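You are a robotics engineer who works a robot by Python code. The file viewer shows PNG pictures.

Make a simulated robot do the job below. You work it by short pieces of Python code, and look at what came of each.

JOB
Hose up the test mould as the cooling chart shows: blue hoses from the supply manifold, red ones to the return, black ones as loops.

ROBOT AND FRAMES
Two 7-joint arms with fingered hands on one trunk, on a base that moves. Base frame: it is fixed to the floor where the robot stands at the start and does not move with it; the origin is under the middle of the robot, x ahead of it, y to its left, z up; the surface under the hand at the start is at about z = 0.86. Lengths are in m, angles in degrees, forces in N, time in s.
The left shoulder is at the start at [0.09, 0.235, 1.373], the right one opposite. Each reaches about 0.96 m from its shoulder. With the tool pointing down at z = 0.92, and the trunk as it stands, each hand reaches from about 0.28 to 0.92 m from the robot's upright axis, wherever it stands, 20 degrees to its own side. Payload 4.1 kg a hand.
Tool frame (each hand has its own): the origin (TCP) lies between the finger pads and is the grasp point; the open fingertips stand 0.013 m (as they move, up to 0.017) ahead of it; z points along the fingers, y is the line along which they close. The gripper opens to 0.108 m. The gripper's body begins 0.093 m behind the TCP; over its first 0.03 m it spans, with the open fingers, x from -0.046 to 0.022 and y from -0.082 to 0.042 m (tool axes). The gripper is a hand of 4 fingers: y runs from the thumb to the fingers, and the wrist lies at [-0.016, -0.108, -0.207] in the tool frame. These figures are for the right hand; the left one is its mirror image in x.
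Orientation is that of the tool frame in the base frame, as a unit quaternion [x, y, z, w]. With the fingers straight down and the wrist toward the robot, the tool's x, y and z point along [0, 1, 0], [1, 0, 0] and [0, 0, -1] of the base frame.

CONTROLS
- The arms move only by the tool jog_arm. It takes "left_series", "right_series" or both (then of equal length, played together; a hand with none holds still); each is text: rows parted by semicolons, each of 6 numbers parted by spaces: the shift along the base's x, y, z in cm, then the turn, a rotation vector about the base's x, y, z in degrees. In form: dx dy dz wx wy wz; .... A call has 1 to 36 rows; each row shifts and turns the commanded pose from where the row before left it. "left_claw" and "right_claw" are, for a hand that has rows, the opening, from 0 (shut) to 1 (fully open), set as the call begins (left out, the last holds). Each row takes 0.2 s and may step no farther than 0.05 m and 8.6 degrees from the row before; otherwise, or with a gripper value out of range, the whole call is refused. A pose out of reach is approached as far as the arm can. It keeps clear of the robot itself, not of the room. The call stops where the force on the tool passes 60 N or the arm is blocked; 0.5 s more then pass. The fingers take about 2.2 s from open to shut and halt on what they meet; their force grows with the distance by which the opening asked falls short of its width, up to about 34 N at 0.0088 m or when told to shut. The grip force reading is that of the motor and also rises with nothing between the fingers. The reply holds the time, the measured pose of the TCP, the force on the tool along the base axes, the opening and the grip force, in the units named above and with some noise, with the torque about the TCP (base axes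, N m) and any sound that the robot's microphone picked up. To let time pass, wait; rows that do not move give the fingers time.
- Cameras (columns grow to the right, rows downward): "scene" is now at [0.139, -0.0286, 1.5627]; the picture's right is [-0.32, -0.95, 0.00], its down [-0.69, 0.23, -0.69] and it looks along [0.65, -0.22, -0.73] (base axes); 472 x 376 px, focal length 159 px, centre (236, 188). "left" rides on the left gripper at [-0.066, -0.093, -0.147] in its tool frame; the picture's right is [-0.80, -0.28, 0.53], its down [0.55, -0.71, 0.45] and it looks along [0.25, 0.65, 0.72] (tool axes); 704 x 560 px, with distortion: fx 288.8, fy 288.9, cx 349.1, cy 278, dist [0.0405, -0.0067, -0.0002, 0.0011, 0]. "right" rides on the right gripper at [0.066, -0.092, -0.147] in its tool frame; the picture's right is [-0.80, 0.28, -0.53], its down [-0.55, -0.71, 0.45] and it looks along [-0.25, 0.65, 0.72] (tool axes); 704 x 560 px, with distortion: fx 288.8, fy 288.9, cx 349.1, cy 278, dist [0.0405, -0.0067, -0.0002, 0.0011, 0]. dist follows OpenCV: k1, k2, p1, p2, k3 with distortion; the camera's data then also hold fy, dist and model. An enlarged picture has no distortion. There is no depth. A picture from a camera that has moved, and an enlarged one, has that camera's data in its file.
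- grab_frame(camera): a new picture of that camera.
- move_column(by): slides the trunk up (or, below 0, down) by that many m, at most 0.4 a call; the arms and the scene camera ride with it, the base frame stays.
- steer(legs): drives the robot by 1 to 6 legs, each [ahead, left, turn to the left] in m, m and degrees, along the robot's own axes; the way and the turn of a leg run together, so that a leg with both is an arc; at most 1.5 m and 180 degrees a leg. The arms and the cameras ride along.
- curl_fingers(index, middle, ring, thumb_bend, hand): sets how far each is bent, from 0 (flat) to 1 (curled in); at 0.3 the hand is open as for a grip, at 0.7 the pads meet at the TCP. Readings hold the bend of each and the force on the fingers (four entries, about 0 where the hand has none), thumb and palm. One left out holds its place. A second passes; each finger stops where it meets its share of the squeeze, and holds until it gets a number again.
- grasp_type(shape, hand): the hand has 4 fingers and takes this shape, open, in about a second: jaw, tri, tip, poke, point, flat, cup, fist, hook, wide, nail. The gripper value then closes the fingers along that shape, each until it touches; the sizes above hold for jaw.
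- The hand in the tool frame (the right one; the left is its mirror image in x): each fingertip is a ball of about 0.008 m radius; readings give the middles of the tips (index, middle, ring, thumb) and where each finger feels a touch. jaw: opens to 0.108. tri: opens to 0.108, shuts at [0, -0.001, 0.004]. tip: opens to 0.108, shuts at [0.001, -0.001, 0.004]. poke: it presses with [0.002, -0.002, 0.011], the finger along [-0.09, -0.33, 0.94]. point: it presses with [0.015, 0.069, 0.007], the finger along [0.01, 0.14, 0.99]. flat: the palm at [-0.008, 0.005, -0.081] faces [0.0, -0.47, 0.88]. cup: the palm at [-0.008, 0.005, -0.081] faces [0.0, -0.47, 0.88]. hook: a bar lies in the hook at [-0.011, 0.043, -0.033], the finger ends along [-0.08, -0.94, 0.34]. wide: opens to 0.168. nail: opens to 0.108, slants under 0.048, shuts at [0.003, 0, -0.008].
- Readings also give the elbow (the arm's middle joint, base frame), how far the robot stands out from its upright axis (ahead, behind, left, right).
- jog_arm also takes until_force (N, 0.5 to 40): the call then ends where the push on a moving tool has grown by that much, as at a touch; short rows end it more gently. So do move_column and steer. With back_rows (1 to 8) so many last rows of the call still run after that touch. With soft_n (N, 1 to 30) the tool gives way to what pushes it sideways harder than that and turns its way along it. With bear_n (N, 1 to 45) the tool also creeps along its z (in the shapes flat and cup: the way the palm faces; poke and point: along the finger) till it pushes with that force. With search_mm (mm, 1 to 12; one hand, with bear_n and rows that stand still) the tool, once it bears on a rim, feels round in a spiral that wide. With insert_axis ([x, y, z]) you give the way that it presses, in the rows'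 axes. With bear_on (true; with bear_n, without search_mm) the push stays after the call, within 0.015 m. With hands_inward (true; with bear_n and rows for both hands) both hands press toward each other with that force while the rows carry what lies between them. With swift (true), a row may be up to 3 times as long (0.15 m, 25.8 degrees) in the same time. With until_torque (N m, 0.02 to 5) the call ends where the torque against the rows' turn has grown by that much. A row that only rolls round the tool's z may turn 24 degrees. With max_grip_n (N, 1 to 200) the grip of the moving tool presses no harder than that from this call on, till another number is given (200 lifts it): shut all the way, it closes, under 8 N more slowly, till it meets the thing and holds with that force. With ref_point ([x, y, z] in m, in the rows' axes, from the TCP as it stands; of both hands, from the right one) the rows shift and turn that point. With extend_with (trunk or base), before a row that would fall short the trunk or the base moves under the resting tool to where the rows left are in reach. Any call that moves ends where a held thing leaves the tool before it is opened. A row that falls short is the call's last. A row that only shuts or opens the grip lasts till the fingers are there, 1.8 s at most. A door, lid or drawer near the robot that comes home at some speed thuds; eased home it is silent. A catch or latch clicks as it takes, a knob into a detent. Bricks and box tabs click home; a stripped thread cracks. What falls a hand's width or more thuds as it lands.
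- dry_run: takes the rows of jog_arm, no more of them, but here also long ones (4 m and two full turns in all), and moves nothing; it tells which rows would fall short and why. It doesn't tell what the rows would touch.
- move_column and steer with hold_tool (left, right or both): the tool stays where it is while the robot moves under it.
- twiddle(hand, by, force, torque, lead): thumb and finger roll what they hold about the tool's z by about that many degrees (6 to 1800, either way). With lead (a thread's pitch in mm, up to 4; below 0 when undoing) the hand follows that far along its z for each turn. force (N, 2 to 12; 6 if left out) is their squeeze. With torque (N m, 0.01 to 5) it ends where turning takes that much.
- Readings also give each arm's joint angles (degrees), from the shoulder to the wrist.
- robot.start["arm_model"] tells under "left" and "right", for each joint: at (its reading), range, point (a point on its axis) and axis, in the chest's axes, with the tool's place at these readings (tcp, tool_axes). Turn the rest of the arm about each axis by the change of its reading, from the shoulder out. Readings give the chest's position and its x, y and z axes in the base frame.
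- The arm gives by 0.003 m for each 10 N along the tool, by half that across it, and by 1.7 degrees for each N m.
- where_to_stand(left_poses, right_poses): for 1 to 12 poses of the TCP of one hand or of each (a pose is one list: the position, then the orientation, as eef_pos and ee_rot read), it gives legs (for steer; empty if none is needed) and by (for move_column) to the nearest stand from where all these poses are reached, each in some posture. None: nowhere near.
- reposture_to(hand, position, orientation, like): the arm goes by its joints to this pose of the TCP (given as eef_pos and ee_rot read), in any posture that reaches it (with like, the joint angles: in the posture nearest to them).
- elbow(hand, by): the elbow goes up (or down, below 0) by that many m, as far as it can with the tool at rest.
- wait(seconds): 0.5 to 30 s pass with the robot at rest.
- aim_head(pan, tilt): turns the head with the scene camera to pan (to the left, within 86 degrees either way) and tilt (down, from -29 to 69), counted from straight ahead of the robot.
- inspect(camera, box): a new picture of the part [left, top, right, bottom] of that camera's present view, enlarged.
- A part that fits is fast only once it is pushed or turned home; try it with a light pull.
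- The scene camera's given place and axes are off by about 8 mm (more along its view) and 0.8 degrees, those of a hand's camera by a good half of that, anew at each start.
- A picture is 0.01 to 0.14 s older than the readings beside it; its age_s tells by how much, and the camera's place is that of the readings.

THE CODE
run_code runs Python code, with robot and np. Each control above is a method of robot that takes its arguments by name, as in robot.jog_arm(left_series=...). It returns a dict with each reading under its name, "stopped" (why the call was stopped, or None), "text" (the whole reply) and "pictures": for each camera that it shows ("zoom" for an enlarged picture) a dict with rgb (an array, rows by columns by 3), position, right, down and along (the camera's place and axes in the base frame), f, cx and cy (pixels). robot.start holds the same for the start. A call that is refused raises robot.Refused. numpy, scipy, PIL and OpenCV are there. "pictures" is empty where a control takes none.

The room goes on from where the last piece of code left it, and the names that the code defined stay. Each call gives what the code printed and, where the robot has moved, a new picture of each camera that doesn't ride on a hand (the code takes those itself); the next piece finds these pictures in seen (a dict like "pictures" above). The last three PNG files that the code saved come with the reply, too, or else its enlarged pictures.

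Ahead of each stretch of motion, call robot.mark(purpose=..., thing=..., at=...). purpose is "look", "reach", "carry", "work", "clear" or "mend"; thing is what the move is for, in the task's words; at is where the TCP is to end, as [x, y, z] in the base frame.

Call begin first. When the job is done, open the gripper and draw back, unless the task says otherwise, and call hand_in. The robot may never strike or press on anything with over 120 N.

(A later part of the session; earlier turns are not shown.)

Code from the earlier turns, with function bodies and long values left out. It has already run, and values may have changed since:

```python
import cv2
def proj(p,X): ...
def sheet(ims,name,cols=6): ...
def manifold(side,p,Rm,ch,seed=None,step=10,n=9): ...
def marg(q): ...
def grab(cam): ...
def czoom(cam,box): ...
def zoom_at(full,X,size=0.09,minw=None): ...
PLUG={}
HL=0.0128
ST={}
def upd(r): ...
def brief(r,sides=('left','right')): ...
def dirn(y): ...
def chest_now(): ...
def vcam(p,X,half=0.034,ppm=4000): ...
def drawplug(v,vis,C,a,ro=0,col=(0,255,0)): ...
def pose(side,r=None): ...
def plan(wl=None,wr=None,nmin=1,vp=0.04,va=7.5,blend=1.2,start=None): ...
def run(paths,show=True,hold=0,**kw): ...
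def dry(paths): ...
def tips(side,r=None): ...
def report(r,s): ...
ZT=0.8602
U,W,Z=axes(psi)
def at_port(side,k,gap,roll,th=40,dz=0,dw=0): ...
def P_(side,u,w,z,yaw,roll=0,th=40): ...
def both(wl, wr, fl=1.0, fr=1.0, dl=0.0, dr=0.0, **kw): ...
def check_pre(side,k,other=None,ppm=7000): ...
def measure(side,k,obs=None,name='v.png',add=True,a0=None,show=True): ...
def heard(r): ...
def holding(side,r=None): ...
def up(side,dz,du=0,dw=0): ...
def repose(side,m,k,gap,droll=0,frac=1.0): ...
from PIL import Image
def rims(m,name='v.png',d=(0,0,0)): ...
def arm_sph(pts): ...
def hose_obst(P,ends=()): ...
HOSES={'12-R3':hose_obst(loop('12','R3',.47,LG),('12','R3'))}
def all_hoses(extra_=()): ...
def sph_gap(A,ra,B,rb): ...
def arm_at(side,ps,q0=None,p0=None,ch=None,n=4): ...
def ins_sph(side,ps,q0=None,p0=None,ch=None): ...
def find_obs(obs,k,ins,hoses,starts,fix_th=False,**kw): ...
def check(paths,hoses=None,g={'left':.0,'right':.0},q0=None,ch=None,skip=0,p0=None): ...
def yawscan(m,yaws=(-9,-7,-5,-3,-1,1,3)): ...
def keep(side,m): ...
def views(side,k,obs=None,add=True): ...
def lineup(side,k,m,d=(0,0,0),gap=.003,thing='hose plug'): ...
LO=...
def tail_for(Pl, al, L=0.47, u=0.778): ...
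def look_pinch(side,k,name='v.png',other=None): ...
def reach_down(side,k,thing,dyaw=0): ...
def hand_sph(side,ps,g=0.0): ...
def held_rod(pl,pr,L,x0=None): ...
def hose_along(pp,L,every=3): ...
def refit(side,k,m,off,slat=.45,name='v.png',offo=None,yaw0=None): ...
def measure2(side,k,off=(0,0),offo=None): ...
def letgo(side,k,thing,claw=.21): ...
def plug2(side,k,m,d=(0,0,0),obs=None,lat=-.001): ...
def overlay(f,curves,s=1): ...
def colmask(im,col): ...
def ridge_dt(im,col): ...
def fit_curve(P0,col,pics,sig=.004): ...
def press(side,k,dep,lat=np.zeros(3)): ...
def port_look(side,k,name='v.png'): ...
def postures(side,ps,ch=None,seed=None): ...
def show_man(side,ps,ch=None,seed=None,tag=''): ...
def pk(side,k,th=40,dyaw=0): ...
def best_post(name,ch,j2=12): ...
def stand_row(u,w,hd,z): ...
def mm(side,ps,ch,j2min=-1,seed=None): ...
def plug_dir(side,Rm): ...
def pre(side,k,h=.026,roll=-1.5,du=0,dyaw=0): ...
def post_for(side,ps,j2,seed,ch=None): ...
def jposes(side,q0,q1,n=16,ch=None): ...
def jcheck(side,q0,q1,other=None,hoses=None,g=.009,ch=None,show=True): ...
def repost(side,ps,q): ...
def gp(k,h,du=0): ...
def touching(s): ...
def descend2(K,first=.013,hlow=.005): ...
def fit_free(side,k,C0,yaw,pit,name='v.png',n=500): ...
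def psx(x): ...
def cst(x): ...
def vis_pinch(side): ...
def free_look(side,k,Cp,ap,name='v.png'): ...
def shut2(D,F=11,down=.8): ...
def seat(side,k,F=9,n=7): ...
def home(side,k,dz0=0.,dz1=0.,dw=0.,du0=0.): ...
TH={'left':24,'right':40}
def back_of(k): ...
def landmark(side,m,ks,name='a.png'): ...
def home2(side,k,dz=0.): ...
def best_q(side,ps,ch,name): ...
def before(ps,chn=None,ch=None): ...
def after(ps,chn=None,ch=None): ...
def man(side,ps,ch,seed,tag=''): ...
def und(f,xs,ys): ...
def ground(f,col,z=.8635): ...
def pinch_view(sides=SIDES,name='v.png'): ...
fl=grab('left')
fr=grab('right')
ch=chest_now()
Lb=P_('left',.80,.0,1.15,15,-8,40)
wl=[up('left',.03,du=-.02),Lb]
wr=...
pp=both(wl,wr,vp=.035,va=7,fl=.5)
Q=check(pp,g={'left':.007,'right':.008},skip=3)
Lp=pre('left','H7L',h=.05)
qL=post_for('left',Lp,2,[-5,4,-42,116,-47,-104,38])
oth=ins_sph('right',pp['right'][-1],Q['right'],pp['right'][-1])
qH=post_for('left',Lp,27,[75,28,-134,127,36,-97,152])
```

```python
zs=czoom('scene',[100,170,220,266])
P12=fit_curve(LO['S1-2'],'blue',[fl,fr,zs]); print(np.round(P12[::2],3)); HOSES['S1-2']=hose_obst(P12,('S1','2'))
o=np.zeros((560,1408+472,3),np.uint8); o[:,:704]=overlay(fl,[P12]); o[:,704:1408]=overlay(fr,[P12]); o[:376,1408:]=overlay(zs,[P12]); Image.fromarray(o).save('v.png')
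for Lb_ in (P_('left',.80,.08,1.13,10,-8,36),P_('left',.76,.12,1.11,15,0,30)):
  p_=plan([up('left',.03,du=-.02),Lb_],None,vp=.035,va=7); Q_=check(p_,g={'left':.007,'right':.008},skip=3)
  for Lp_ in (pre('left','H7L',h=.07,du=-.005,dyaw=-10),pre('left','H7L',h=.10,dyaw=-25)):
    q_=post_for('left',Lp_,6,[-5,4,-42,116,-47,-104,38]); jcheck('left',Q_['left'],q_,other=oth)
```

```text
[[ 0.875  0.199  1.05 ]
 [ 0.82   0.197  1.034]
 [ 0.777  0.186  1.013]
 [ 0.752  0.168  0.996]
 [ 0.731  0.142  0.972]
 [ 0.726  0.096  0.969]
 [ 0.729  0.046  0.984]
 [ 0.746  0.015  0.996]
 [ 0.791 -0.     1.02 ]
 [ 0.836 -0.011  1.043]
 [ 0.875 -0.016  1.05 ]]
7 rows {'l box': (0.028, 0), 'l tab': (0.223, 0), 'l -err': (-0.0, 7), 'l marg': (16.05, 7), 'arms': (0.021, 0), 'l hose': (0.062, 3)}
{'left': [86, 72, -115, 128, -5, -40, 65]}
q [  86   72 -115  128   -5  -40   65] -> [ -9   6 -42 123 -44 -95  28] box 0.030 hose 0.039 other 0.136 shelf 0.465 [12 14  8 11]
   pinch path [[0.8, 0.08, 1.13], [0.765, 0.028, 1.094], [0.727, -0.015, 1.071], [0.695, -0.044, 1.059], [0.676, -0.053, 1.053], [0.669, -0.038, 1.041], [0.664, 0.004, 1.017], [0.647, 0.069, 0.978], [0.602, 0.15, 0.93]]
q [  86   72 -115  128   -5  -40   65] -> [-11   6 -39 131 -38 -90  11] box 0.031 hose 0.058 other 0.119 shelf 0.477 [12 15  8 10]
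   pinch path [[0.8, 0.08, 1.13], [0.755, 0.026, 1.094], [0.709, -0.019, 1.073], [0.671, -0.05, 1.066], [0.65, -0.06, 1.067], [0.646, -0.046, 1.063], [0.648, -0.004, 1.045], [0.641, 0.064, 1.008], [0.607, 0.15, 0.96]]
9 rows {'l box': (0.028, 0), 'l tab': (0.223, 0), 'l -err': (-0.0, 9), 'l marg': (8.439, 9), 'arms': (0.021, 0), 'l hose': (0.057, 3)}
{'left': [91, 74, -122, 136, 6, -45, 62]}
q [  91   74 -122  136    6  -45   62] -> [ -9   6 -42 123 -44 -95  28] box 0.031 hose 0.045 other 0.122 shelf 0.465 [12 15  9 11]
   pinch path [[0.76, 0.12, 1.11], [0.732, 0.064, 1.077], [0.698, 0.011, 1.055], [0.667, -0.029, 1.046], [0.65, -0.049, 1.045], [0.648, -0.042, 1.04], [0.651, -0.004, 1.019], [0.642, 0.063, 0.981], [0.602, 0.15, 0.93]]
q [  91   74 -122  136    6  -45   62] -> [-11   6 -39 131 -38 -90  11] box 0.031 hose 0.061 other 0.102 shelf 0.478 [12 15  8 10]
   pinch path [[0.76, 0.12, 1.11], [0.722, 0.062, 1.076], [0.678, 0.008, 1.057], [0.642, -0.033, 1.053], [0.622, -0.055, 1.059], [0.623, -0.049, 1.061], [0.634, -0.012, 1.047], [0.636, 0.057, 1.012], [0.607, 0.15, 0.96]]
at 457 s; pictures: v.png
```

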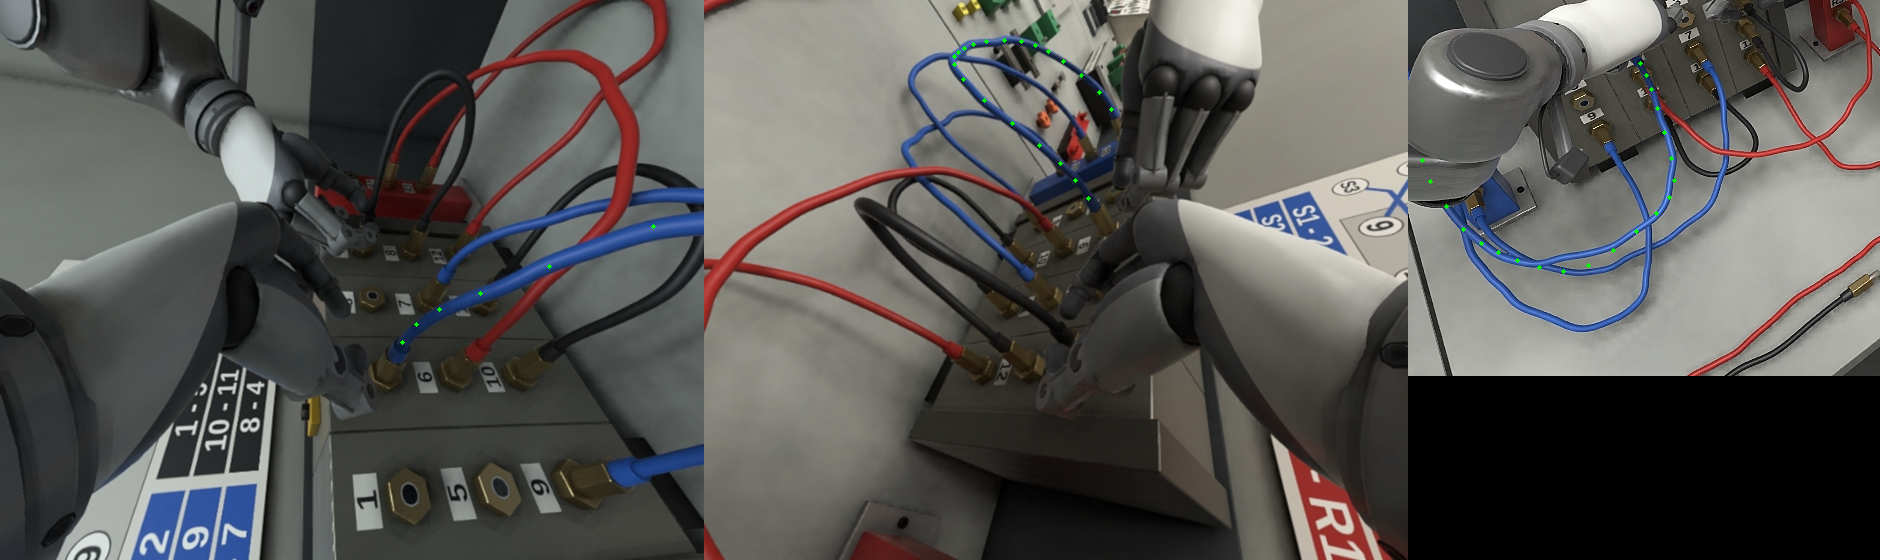

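```python
wl=[up('left',.025,du=-.04),P_('left',.71,.07,1.09,35,-5,34),P_('left',.612,.145,.96,72,-1.5,25),pre('left','H7L',h=.022)]
pp=both(wl,wr,vp=.035,va=7)
M=manifold('left',*pose('left'),chest_now(),seed=np.array(ST['left_joint angles'],float),n=22)
for q,pts in M[::2]:
    if pts[3][2]<1.2:
        print(np.round(q),np.round(pts[3],3),'forearm-hose %.3f'%sph_gap(*arm_sph(pts),*all_hoses())); Q=check({'left':pp['left']},g={'left':.007,'right':.008},skip=3,q0={'left':q})
```

```text
[ 41.  44. -55. 108.   9. -43.   4.] [0.632 0.425 1.164] forearm-hose 0.138
18 rows {'l box': (0.028, 0), 'l tab': (0.027, 18), 'l -err': (-0.0, 18), 'l marg': (2.291, 14), 'arms': (0.021, 0), 'l hose': (0.035, 18)}
{'left': [5, 22, -59, 116, -29, -111, 63]}
[ 35.  37. -45. 109.  13. -47.  -9.] [0.606 0.406 1.121] forearm-hose 0.129
18 rows {'l box': (0.028, 0), 'l tab': (0.027, 18), 'l -err': (-0.0, 18), 'l marg': (7.756, 14), 'arms': (0.021, 0), 'l hose': (0.035, 18)}
{'left': [-2, 15, -50, 114, -37, -104, 52]}
[ 30.  29. -35. 109.  16. -52. -23.] [0.575 0.374 1.081] forearm-hose 0.121
18 rows {'l box': (0.025, 9), 'l tab': (0.027, 18), 'l -err': (-0.0, 18), 'l marg': (9.769, 8), 'arms': (0.021, 0), 'l hose': (0.035, 18)}
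{'left': [-8, 6, -42, 113, -45, -96, 42]}
[ 27.  19. -26. 109.  17. -58. -36.] [0.542 0.331 1.049] forearm-hose 0.117
18 rows {'l box': (0.027, 5), 'l tab': (0.027, 18), 'l -err': (-0.0, 18), 'l marg': (11.046, 8), 'arms': (0.021, 0), 'l hose': (0.035, 18)}
{'left': [-14, -5, -33, 111, -53, -86, 33]}
[ 25.   9. -16. 109.  17. -63. -49.] [0.509 0.277 1.029] forearm-hose 0.118
18 rows {'l box': (0.028, 0), 'l tab': (0.027, 18), 'l -err': (-0.0, 18), 'l marg': (6.74, 18), 'arms': (0.021, 0), 'l hose': (0.035, 18)}
{'left': [-19, -16, -25, 110, -59, -75, 24]}
[ 25.  -2.  -7. 109.  15. -68. -62.] [0.478 0.217 1.025] forearm-hose 0.125
18 rows {'l box': (0.028, 0), 'l tab': (0.027, 18), 'l -err': (-0.001, 12), 'l marg': (0.0, 11), 'arms': (0.021, 0), 'l hose': (0.035, 18)}
{'left': [-22, -23, -21, 110, -62, -68, 20]}
[ 26. -13.   3. 108.  12. -72. -74.] [0.453 0.156 1.036] forearm-hose 0.136
18 rows {'l box': (0.028, 0), 'l tab': (0.027, 18), 'l -err': (-0.002, 6), 'l marg': (0.0, 5), 'arms': (0.021, 0), 'l hose': (0.035, 18)}
{'left': [-22, -23, -21, 110, -62, -68, 20]}
at 457 s; pictures: none, as the robot has not moved
```

```python
robot.mark(purpose='reach',thing='red hose (3-R1), both plugs',at=[float(x) for x in pre('left','H7L',h=.009)[0]])
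r=upd(robot.elbow(hand='left',by=float(1.085-ST['left_elbow'][2]))); brief(r,['left'])
wl=[up('left',.025,du=-.04),P_('left',.71,.07,1.09,35,-5,34),P_('left',.612,.145,.96,72,-1.5,25),pre('left','H7L',h=.022)]
wr=[up('right',.04,du=-.008),P_('right',.77,-.21,1.11,-30,0,26),P_('right',.63,-.30,1.0,-80,-1,28),pre('right','H7R',h=.022)]
pp=both(wl,wr,vp=.035,va=7); Q=check(pp,g={'left':.007,'right':.008},skip=3); dry(pp)
```

```text
t 458.6 stopped None []
  left uwz [ 0.8823 -0.0249  1.0806] F [ 0.1  0.8 -0.3] gap 0.0219 grip 0.0 q [ 30  30 -36 110  16 -52 -21] elb [0.576 0.381 1.088]
18 rows {'l box': (0.026, 9), 'l tab': (0.027, 18), 'l -err': (-0.0, 18), 'l marg': (9.667, 8), 'r box': (0.003, 0), 'r tab': (0.026, 18), 'r -err': (-0.0, 18), 'r marg': (23.136, 12), 'shelf': (0.034, 6), 'arms': (0.022, 0), 'l hose': (0.035, 18), 'r hose': (0.031, 3)}
{'left': [-7, 7, -43, 113, -44, -97, 43], 'right': [2, 11, -24, 106, -20, -68, 4]}
['every row is in reach']
at 459 s; pictures: scene
```

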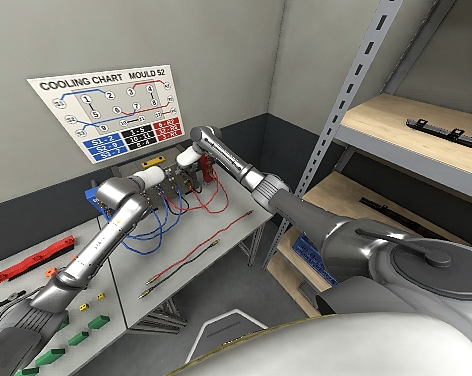

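```python
r=run(pp,hold=1,left_claw=.15,right_claw=.18,max_grip_n=11)
ims=check_pre('left','H7L')+check_pre('right','H7R'); sheet(ims,'v.png',2)
```

```text
t 463.3 stopped None ["left joints allow a turn about the tool's z of: [310.0, -40.0]", "right joints allow a turn about the tool's z of: [50.0, -270.0]"]
  left uwz [0.6082 0.1533 0.874 ] F [ 0.2  0.9 -0.2] gap 0.0172 grip 0.1 q [ -7   7 -42 113 -44 -96  42] elb [0.293 0.344 0.98 ]
  right uwz [ 0.6056 -0.3172  0.8735] F [ 0.4 -0.5  0. ] gap 0.0205 grip 0.2 q [  3  13 -26 106 -19 -69   6] elb [ 0.168 -0.224  0.987]
H7L left None None 0
[ 0.2597 -1.5833 20.2707]
H7R right None None 0
[-0.3559  0.6031 19.8614]
at 463 s; pictures: scene, v.png
```

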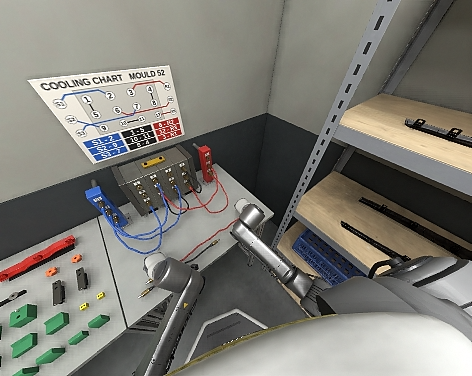

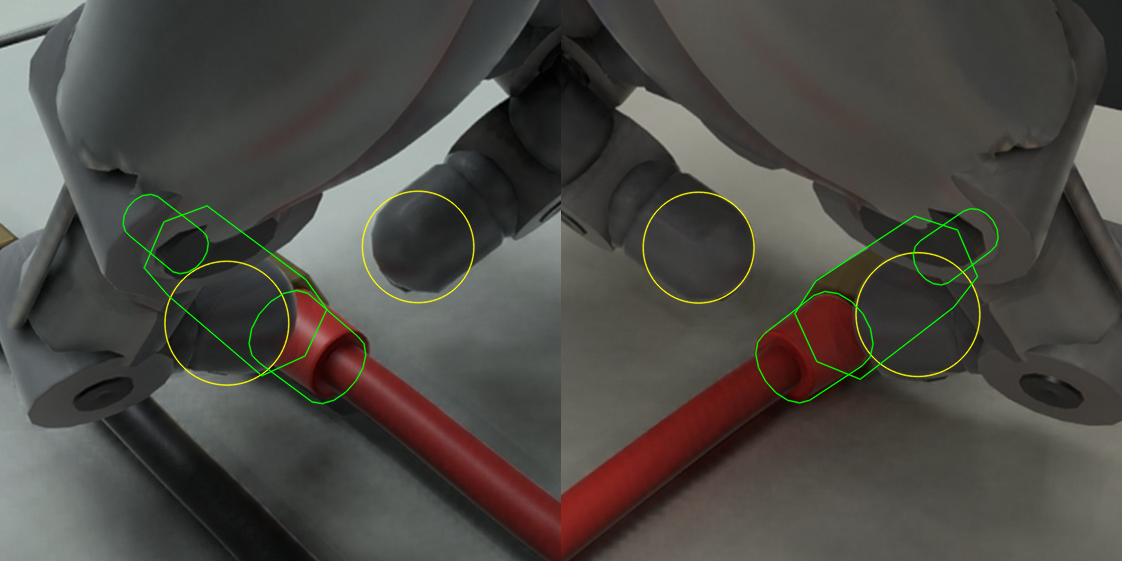

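```python
descend2({'left':'H7L','right':'H7R'})
def pinch_view2(K,name='v.png',gain=1.6):
    ims=[]
    for s,k in K.items():
        X=gp(k,.009); v=vcam(zoom_at(grab(s),X,size=.08),X,.025,11200); vis=np.clip(v['rgb']*gain,0,255).astype(np.uint8); a=dirn(PLUG[k][1]); drawplug(v,vis,PLUG[k][0],a)
        cv2.line(vis,*[tuple(int(x*16) for x in proj(v,p)) for p in tips(s)[[0,3]]],(255,255,0),1,cv2.LINE_AA,4); ims.append(vis)
        mid=tips(s)[[0,3]].mean(0); print(s,'tips mid: ahead of model rim %.1f left %.1f up %.1f'%(((mid-PLUG[k][0])@a+HL+.012)*1000,(mid-PLUG[k][0])@np.cross(Z,a)*1000,(mid[2]-ZT)*1000))
    sheet(ims,name,2)
pinch_view2({'left':'H7L','right':'H7R'})
```

```text
stopped in row 6 (left hand): the force on the tool changed by as much as was asked; the commanded pose now lies on the row's line, as far along as the tool got
t 465.0 F [0.8 0.  1.7] gap 0.0159 grip 0.0 ff 0.0 0.0 tipz [ 9.5 11.1] sep 33.9 touch(u,w,z) [None, None] stopped in row 6 (left hand): the force on the tool changed by as much as was asked; the commanded pose now lies on the row's line, as far along as the tool got
t 465.0 F [-0.2  1.3  0.6] gap 0.0205 grip 0.0 ff 0.5 0.0 tipz [10.4 11. ] sep 36.6 touch(u,w,z) [[-2.6, -0.7, -10.4], None] stopped in row 6 (left hand): the force on the tool changed by as much as was asked; the commanded pose now lies on the row's line, as far along as the tool got
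left tips mid: ahead of model rim 5.9 left 0.3 up 10.1
right tips mid: ahead of model rim 4.7 left -0.7 up 10.5
at 465 s; pictures: scene, v.png
```

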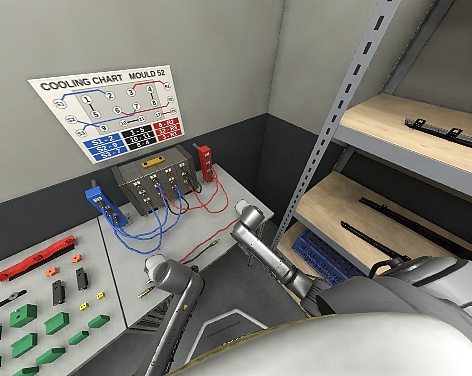

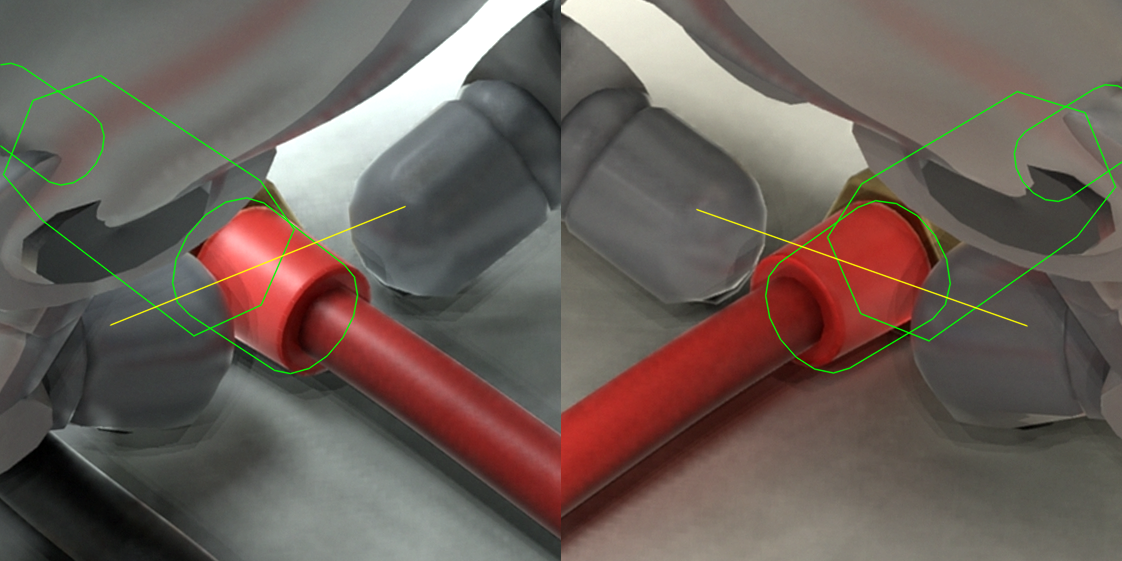

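```python
shut2({'left':('H7L',-1.3,-1.2),'right':('H7R',-.4,1.2)},down=.6); pinch_view()
```

```text
t 466.3 F [-2.   0.6  5.5] gap 0.0041 grip 10.0 ff 9.1 8.9 tipz [9.5 9.6] sep 20.9 touch(u,w,z) [[-4.6, -0.4, -1.4], [5.2, 1.5, -1.1]] 
holding True
t 466.3 F [ 0.6 -0.3  1. ] gap 0.0078 grip 5.1 ff 7.1 6.6 tipz [7.7 9.4] sep 22.4 touch(u,w,z) [[-5.2, -0.4, -1.3], [6.1, -2.0, -2.3]] 
holding True
at 466 s; pictures: scene, v.png
```

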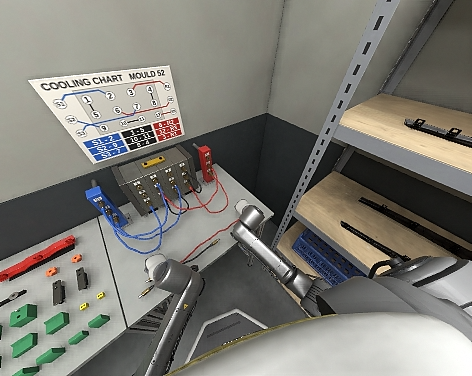

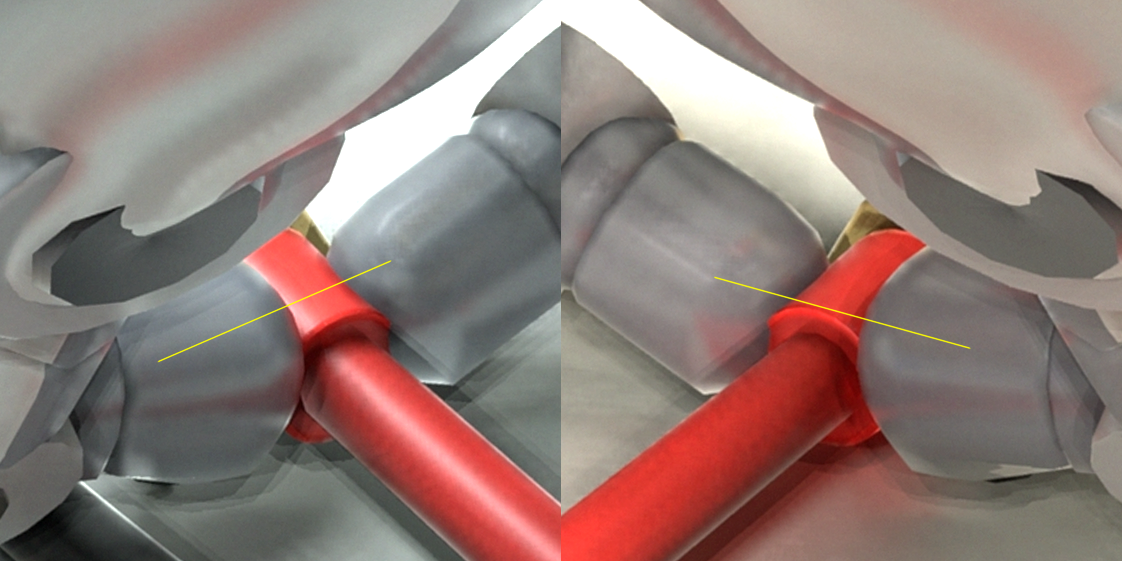

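```python
Ll=.47; ch=chest_now()
g=at_port('right','R1',.009,-2,th=28,dz=.004); man('right',g,ch,[45,16,4,66,79,-86,-108],'R1')
qR=post_for('right',g,14,[45,16,4,66,79,-86,-108]); ins=ins_sph('right',g,qR,g)
p0=P_('left',.86,-.16,1.095,0,-10,44); q0=arm_at('left',p0,n=14)[0]; print(np.round(q0))
P=held_rod(p0,g,Ll); print(np.round(P[::2],3))
hs=all_hoses([hose_obst(P[5:])])
ob=find_obs('left','R1',ins,hs,[(.86,-.16,1.095,0,-10,44),(.85,-.15,1.11,-5,-20,40)],elev=14,bear=53,q0=q0,p0=p0,nxt=at_port('left','3',.009,0,24))
```

```text
R1
     [  85   38  -99   51  158  -51 -119] [ 0.47 -0.37  1.38] marg 6 shelf -0.016
     [  80   40  -87   54  145  -51 -113] [ 0.46 -0.39  1.36] marg 19 shelf -0.030
     [  75   40  -76   57  131  -54 -106] [ 0.45 -0.39  1.33] marg 33 shelf -0.039
     [  69   39  -63   59  119  -58 -101] [ 0.44 -0.4   1.3 ] marg 45 shelf -0.041
     [ 64  37 -50  60 106 -64 -98] [ 0.43 -0.39  1.27] marg 51 shelf -0.035
     [ 59  32 -37  60  95 -71 -96] [ 0.43 -0.37  1.24] marg 44 shelf -0.020
     [ 56  27 -24  60  83 -78 -96] [ 0.44 -0.35  1.21] marg 37 shelf 0.004
     [ 55  20 -12  59  71 -86 -98] [ 0.45 -0.32  1.19] marg 29 shelf 0.034
     [  55   14    1   58   59  -92 -102] [ 0.46 -0.29  1.18] marg 23 shelf 0.064
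     [  57    8   14   56   47  -97 -107] [ 0.47 -0.26  1.18] marg 18 shelf 0.092
     [  60    3   26   54   35 -100 -112] [ 0.49 -0.23  1.19] marg 15 shelf 0.114
     [  64    0   39   51   22 -102 -118] [ 0.5  -0.21  1.21] marg 13 shelf 0.132
     [  69   -3   52   48   10 -102 -124] [ 0.52 -0.19  1.23] marg 13 shelf 0.145
     [  74   -4   65   45   -3 -101 -130] [ 0.53 -0.19  1.26] marg 14 shelf 0.154
     [  78   -4   79   42  -15  -99 -135] [ 0.53 -0.18  1.28] marg 16 shelf 0.158
[ 46.  21. -49.  94.  13. -52. -10.]
[[ 0.858 -0.16   1.094]
 [ 0.816 -0.158  1.073]
 [ 0.779 -0.153  1.045]
 [ 0.744 -0.156  1.014]
 [ 0.713 -0.176  0.985]
 [ 0.695 -0.215  0.969]
 [ 0.701 -0.261  0.974]
 [ 0.727 -0.292  0.996]
 [ 0.764 -0.303  1.023]
 [ 0.805 -0.303  1.045]
 [ 0.851 -0.3    1.054]]
[  0.863  -0.168   1.108  -0.932 -10.264  46.39 ]
cost 2.1 px 31 bear 52 elev 17 D 0.31 | box 0.022 hose 0.041 other 0.039 shelf 1.000 los 0.022 0.013 | err 0.000 marg 43 steps 3.7 q [ 47  20 -49  94  12 -51 -11]
[  0.855  -0.165   1.107  -0.722 -12.434  43.721]
cost 2.1 px 26 bear 52 elev 17 D 0.32 | box 0.022 hose 0.038 other 0.042 shelf 1.000 los 0.022 0.013 | err 0.000 marg 44 steps 3.4 q [ 46  21 -48  95  14 -51 -10]
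at 466 s; pictures: none, as the robot has not moved
```

```python
ob=P_('left',.858,-.166,1.106,-1,-11.5,45)
Lm=P_('left',.74,-.04,1.125,35,-3,32); Rm_=P_('right',.67,-.295,1.10,-68,0,30)
wl=[P_('left',.612,.135,.94,82,-1.5,24),P_('left',.66,.05,1.06,55,-2,27),Lm]; wr=[P_('right',.608,-.305,.94,-88,-1.5,28),Rm_]
pp=both(wl,wr,vp=.026,va=6); Q=check(pp); hose_along(pp,Ll)
J=jcheck('right',Q['right'],qR,other=ins_sph('left',Lm,Q['left'],Lm),g=0)
hose_along({'left':[Lm]*len(J),'right':[j[0] for j in J]},Ll,4)
pp2=plan([ob],None,vp=.024,va=6,start={'left':Lm}); check(pp2,q0={'left':Q['left'],'right':qR},p0={'right':g}); dry(pp)
```

```text
17 rows {'l box': (0.056, 10), 'l tab': (0.015, 0), 'l -err': (-0.0, 17), 'l marg': (6.074, 10), 'l hose': (0.039, 0), 'r box': (0.197, 17), 'r tab': (0.013, 0), 'r -err': (-0.0, 17), 'r marg': (20.38, 17), 'r hose': (0.057, 0), 'shelf': (0.046, 17), 'arms': (0.132, 17)}
{'left': [32, 3, -37, 117, -12, -103, -3], 'right': [25, 21, -21, 124, 12, -94, -14]}
0 span 0.463 mid [ 0.64  -0.082  0.863] minz 0.863 box 0.200 hoses 0.065 hands 0.041 0.042
3 span 0.443 mid [ 0.646 -0.084  0.863] minz 0.863 box 0.215 hoses 0.061 hands 0.041 0.041
6 span 0.405 mid [ 0.579 -0.091  0.872] minz 0.871 box 0.255 hoses 0.098 hands 0.040 0.041
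9 span 0.365 mid [ 0.563 -0.1    0.913] minz 0.911 box 0.271 hoses 0.098 hands 0.040 0.040
12 span 0.321 mid [ 0.562 -0.11   0.95 ] minz 0.948 box 0.242 hoses 0.104 hands 0.039 0.039
15 span 0.277 mid [ 0.572 -0.119  0.985] minz 0.985 box 0.204 hoses 0.119 hands 0.039 0.039
17 span 0.262 mid [ 0.578 -0.122  0.998] minz 0.998 box 0.191 hoses 0.126 hands 0.038 0.039
q [ 25  21 -21 124  12 -94 -14] -> [  55   14    1   58   59  -92 -102] box 0.010 hose 0.041 other 0.132 shelf 0.045 [16 15  0  1]
   pinch path [[0.67, -0.295, 1.1], [0.698, -0.313, 1.086], [0.725, -0.327, 1.075], [0.749, -0.338, 1.065], [0.772, -0.343, 1.057], [0.794, -0.341, 1.052], [0.815, -0.334, 1.049], [0.834, -0.32, 1.049], [0.853, -0.3, 1.054]]
0 span 0.262 mid [ 0.578 -0.122  0.998] minz 0.998 box 0.191 hoses 0.126 hands 0.038 0.039
4 span 0.289 mid [ 0.598 -0.157  1.002] minz 0.999 box 0.191 hoses 0.127 hands 0.040 0.040
8 span 0.309 mid [ 0.618 -0.185  1.012] minz 1.008 box 0.158 hoses 0.101 hands 0.041 0.041
12 span 0.311 mid [ 0.638 -0.202  1.017] minz 1.012 box 0.119 hoses 0.076 hands 0.041 0.042
16 span 0.291 mid [ 0.658 -0.208  1.015] minz 1.010 box 0.081 hoses 0.056 hands 0.042 0.042
16 span 0.291 mid [ 0.658 -0.208  1.015] minz 1.010 box 0.081 hoses 0.056 hands 0.042 0.042
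10 rows {'l box': (0.021, 10), 'l tab': (0.244, 10), 'l -err': (-0.0, 10), 'l marg': (12.412, 0), 'l hose': (0.038, 9), 'arms': (0.041, 10)}
{'left': [41, 13, -38, 94, 12, -55, -23]}
['every row is in reach']
at 466 s; pictures: scene
```

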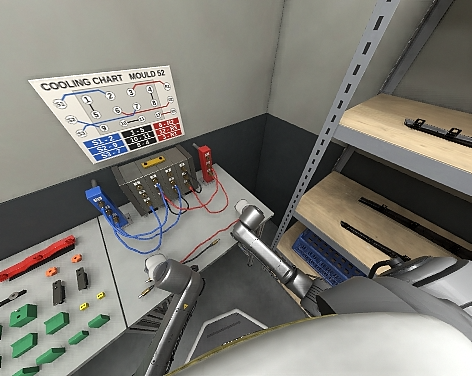

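```python
wl=[P_('left',.63,.125,.945,82,-1.5,24),P_('left',.685,.04,1.06,58,-2,26),Lm]; wr=[P_('right',.625,-.295,.96,-90,-1.5,28),P_('right',.655,-.29,1.06,-80,-1,29),Rm_]
pp=both(wl,wr,vp=.026,va=6); Q=check(pp); hose_along(pp,Ll,2)
robot.mark(purpose='carry',thing='red hose (3-R1) to port R1',at=[float(x) for x in g[0]])
r=run(pp,show=False); print(r['stopped'],heard(r)); report(r,'left'); report(r,'right')
if holding('left') and holding('right') and not r['stopped']:
    J=jcheck('right',np.array(ST['right_joint angles']),qR,g=0,show=False)
pinch_view()
```

```text
16 rows {'l box': (0.059, 9), 'l tab': (0.015, 0), 'l -err': (-0.0, 16), 'l marg': (6.813, 10), 'l hose': (0.033, 6), 'r box': (0.197, 16), 'r tab': (0.013, 0), 'r -err': (-0.0, 16), 'r marg': (20.207, 16), 'r hose': (0.056, 1), 'shelf': (0.059, 16), 'arms': (0.117, 12)}
{'left': [32, 4, -37, 117, -12, -103, -3], 'right': [25, 19, -20, 123, 11, -95, -17]}
0 span 0.463 mid [ 0.64  -0.082  0.863] minz 0.863 box 0.200 hoses 0.065 hands 0.041 0.042
2 span 0.445 mid [ 0.668 -0.085  0.863] minz 0.863 box 0.213 hoses 0.047 hands 0.040 0.041
4 span 0.420 mid [ 0.676 -0.088  0.863] minz 0.863 box 0.232 hoses 0.040 hands 0.040 0.040
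6 span 0.389 mid [ 0.595 -0.09   0.863] minz 0.863 box 0.262 hoses 0.079 hands 0.040 0.040
8 span 0.360 mid [ 0.587 -0.097  0.889] minz 0.889 box 0.254 hoses 0.075 hands 0.039 0.040
10 span 0.333 mid [ 0.579 -0.102  0.922] minz 0.921 box 0.240 hoses 0.084 hands 0.039 0.039
12 span 0.302 mid [ 0.575 -0.11   0.952] minz 0.951 box 0.221 hoses 0.097 hands 0.038 0.039
14 span 0.275 mid [ 0.575 -0.118  0.982] minz 0.982 box 0.201 hoses 0.116 hands 0.038 0.039
16 span 0.262 mid [ 0.578 -0.122  0.998] minz 0.998 box 0.191 hoses 0.126 hands 0.038 0.039
16 span 0.262 mid [ 0.578 -0.122  0.998] minz 0.998 box 0.191 hoses 0.126 hands 0.038 0.039
None []
t 470.4 F [-0.   0.9 -0.6] gap 0.0021 grip 4.9 ff 5.6 5.5 tipz [261.3 262.6] sep 22.9 touch(u,w,z) [[-1.2, 5.6, -1.0], [4.6, -4.9, -2.2]] 
t 470.4 F [ 0.1 -1.   0.2] gap 0.0053 grip 4.4 ff 4.0 4.0 tipz [236.7 239.2] sep 22.3 touch(u,w,z) [[-5.2, -2.9, -0.9], [5.6, 1.8, -1.6]] 
q [ 24  18 -20 125  10 -96 -17] -> [  55   14    1   58   59  -92 -102] box 0.007 hose 0.038 other 0.130 shelf 0.054 [16 15  0 11]
at 470 s; pictures: scene, v.png
```

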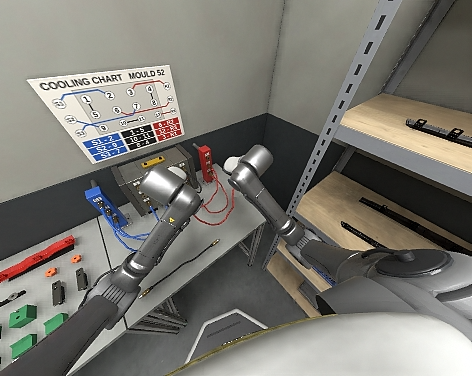

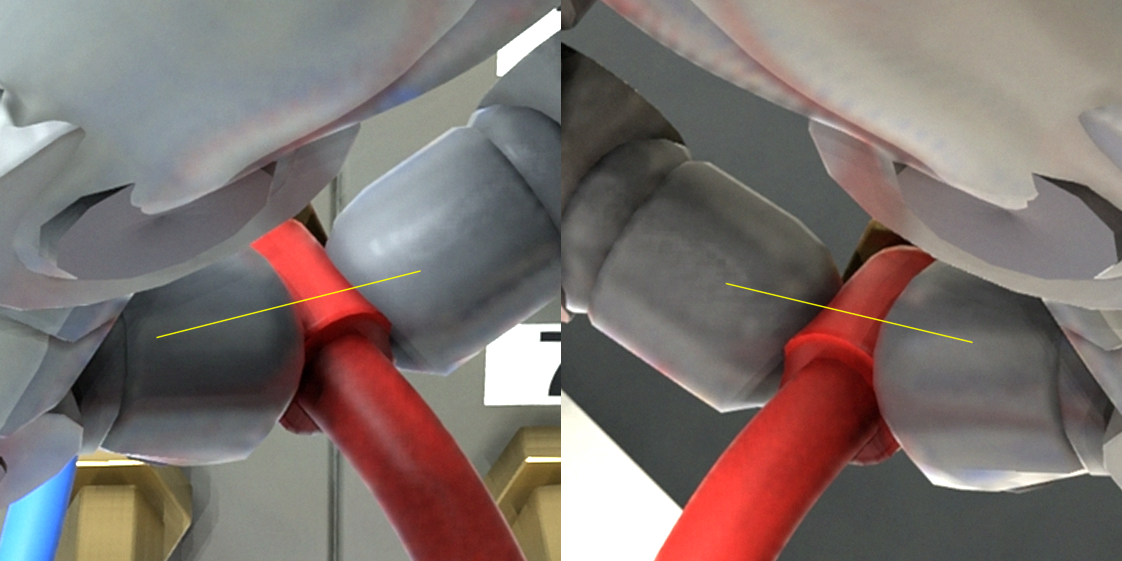

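```python
g=at_port('right','R1',.012,-2,th=28,dz=.003); qR=post_for('right',g,14,qR)
r=repost('right',g,qR); report(r,'left'); report(r,'right')
if holding('left') and holding('right') and not r['stopped']:
    pp2=plan([ob],None,vp=.024,va=6); check(pp2)
    r=run(pp2,hold=2); report(r,'left'); report(r,'right')
    m=measure('right','R1',show=False); rims(m)
```

```text
t 473.3 stopped None []
  right uwz [ 0.8547 -0.298   1.0462] F [0.3 0.1 0.4] gap 0.0038 grip 5.1 q [ 52  15  -1  64  61 -93 -98] elb [ 0.451 -0.298  1.166]
t 473.3 F [-0.2 -0.  -0.4] gap 0.0024 grip 4.9 ff 5.8 5.7 tipz [261.6 262.9] sep 22.9 touch(u,w,z) [[-0.9, 5.9, -0.8], [5.8, -3.5, -2.0]] 
t 473.3 F [0.3 0.1 0.4] gap 0.0038 grip 5.1 ff 5.5 5.5 tipz [191.  192.3] sep 20.8 touch(u,w,z) [[0.1, -5.4, -1.2], [2.1, 5.9, -0.9]] 
10 rows {'l box': (0.021, 10), 'l tab': (0.244, 10), 'l -err': (-0.0, 10), 'l marg': (11.265, 0), 'l hose': (0.038, 9), 'arms': (0.04, 10)}
{'left': [43, 16, -42, 96, 12, -54, -18]}
t 475.9 stopped None ["left joints allow a turn about the tool's z of: [240.0, -40.0]"]
  left uwz [ 0.8651 -0.1679  1.1014] F [0.7 0.1 0.2] gap 0.0023 grip 4.7 q [ 44  18 -44  97  12 -54 -14] elb [0.61  0.268 1.113]
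t 475.9 F [-0.3 -0.1 -0.2] gap 0.0023 grip 4.7 ff 6.0 6.2 tipz [245.9 243.9] sep 22.9 touch(u,w,z) [[1.5, 5.7, -0.7], [1.8, -6.6, -1.4]] 
t 475.9 F [ 0.1  0.2 -0.4] gap 0.0038 grip 5.1 ff 5.5 5.6 tipz [190.7 192. ] sep 20.8 touch(u,w,z) [[1.4, -4.6, -0.7], [1.1, 6.2, -2.4]] 
ports [] 0 ['3', 'R1'] 0.5 | in hand [-3.5 -0.6 -3.2  3.1  4.3] score 53 | tip-port [-16.4   5.3   2.4] yaw 2.9 pitch 4.5 | pinch vs reading [-0.2  1.9 -1.5]
at 476 s; pictures: scene, v.png
```

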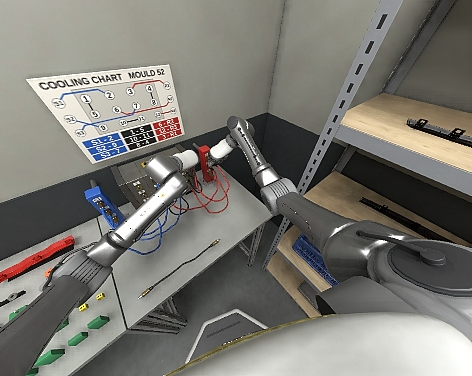

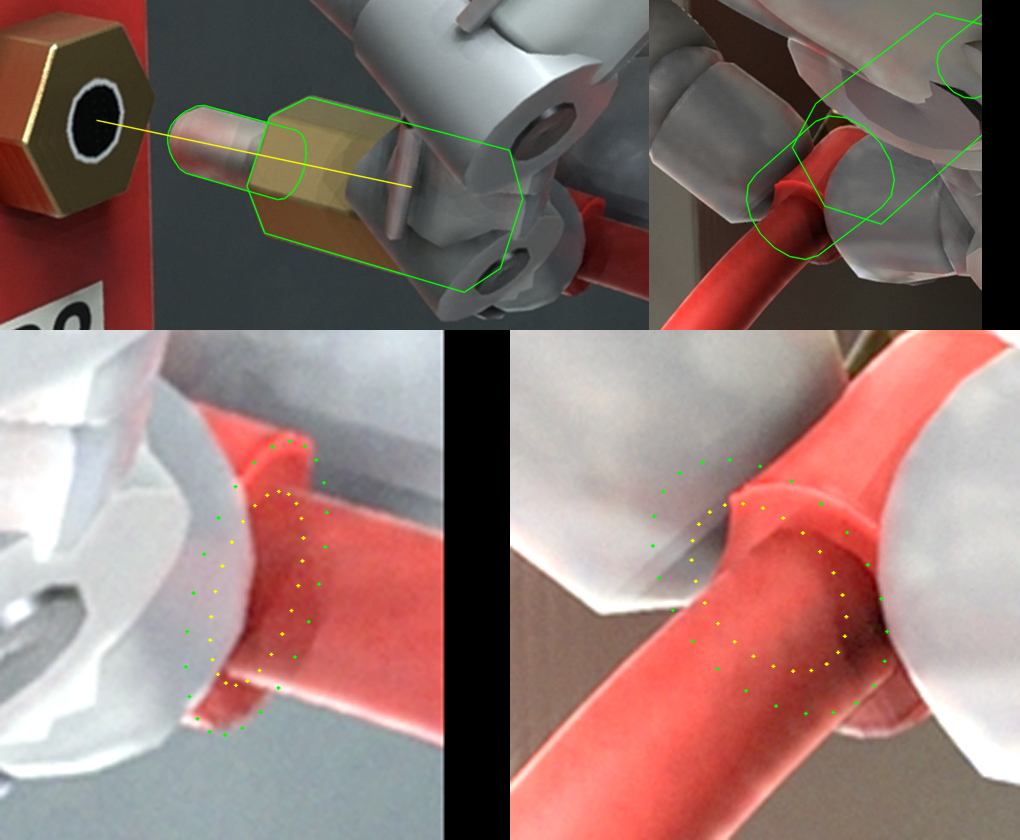

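```python
m2=refit('right','R1',m,(50,24),offo=-3,name='a.png'); yawscan(m2,(-4,-2,0,2,4,6,8)); landmark('right',m2,['R2','R3','4','8','12','7'],'v.png')
```

```text
fit in hand [-2.5 -2.1 -3.7  3.5  4.5] score 57 | tip-port [-15.5   4.2   2. ] yaw 3.3 pitch 4.8
[(-4, np.float64(47.9)), (-2, np.float64(49.3)), (0, np.float64(52.8)), (2, np.float64(56.3)), (4, np.float64(56.7)), (6, np.float64(53.1)), (8, np.float64(50.0))]
at 476 s; pictures: a.png, v.png
```

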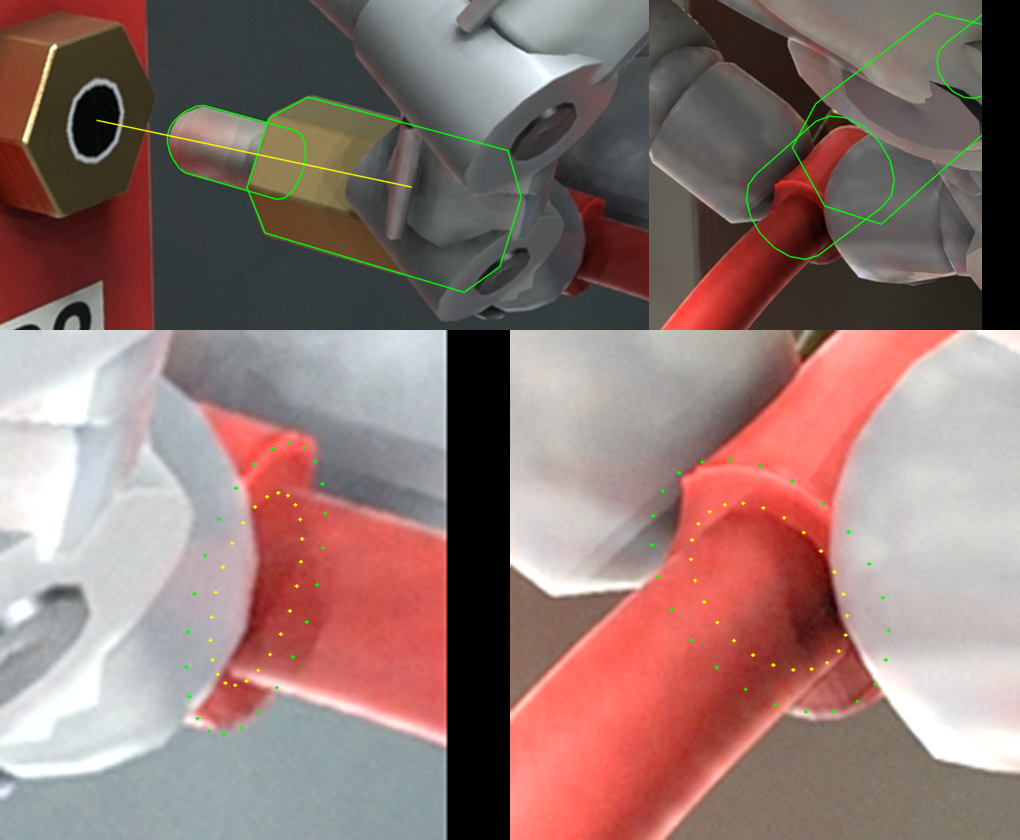

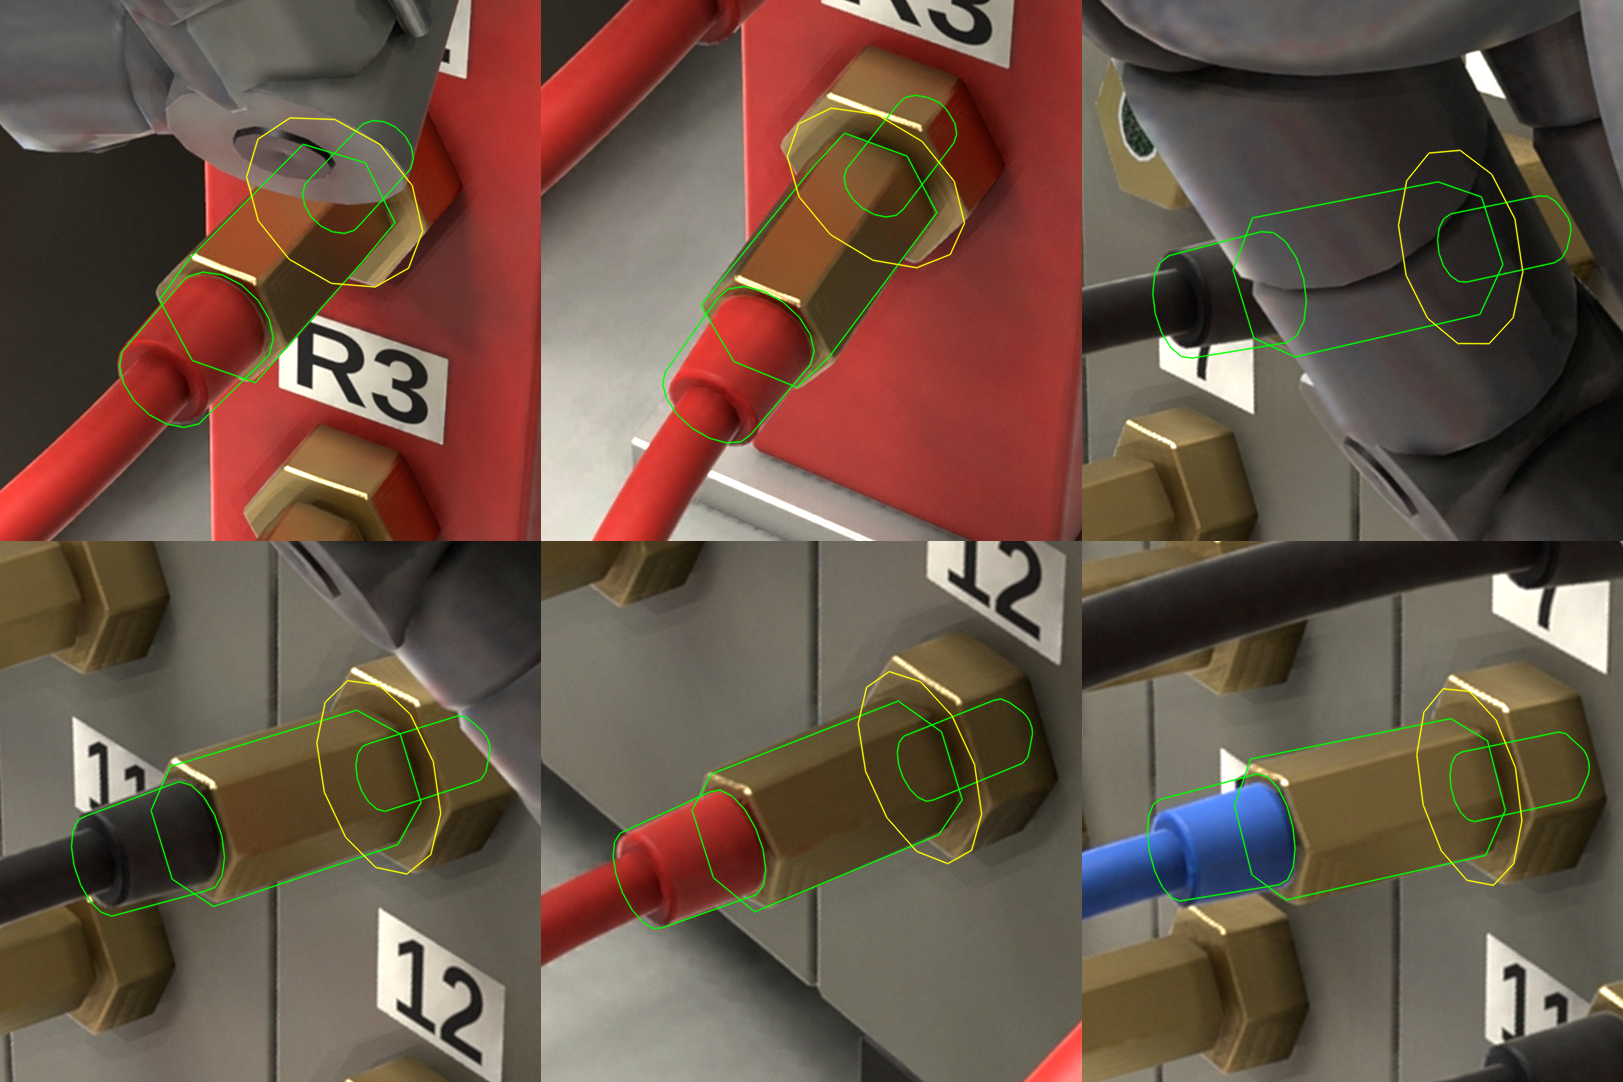

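```python
keep('right',m2); gq=repose('right',m2,'R1',.003); check(plan(None,[gq]))
lineup('right','R1',m2,thing='red hose plug'); m=measure2('right','R1'); landmark('right',m,['R2','R3','8'],'a.png')
```

```text
1 rows {'r box': (0.001, 1), 'r tab': (0.197, 0), 'r -err': (-0.0, 1), 'r marg': (22.939, 0), 'r hose': (0.042, 1), 'shelf': (0.058, 0), 'arms': (0.039, 1)}
{'right': [58, 15, -2, 54, 60, -91, -96]}
t 477.0 F [ 0.4  1.2 -0.4] gap 0.0038 grip 5.0 ff 5.5 5.4 tipz [193.5 194.8] sep 20.8 touch(u,w,z) [[1.1, -4.7, -0.3], [0.6, 6.3, -1.3]] 
ports ['3'] 0.1 ['3', 'R1'] 0.5 | pinch vs reading [-1.8  1.2 -1.5]
slide (np.float64(-1.0), np.float64(1.0))
fit in hand [-1.7 -1.4 -4.7  3.4  4.6] score 44 | tip-port [-2.2 -0.5 -0.2] yaw -0.1 pitch 0.0
at 477 s; pictures: scene, v.png, a.png
```

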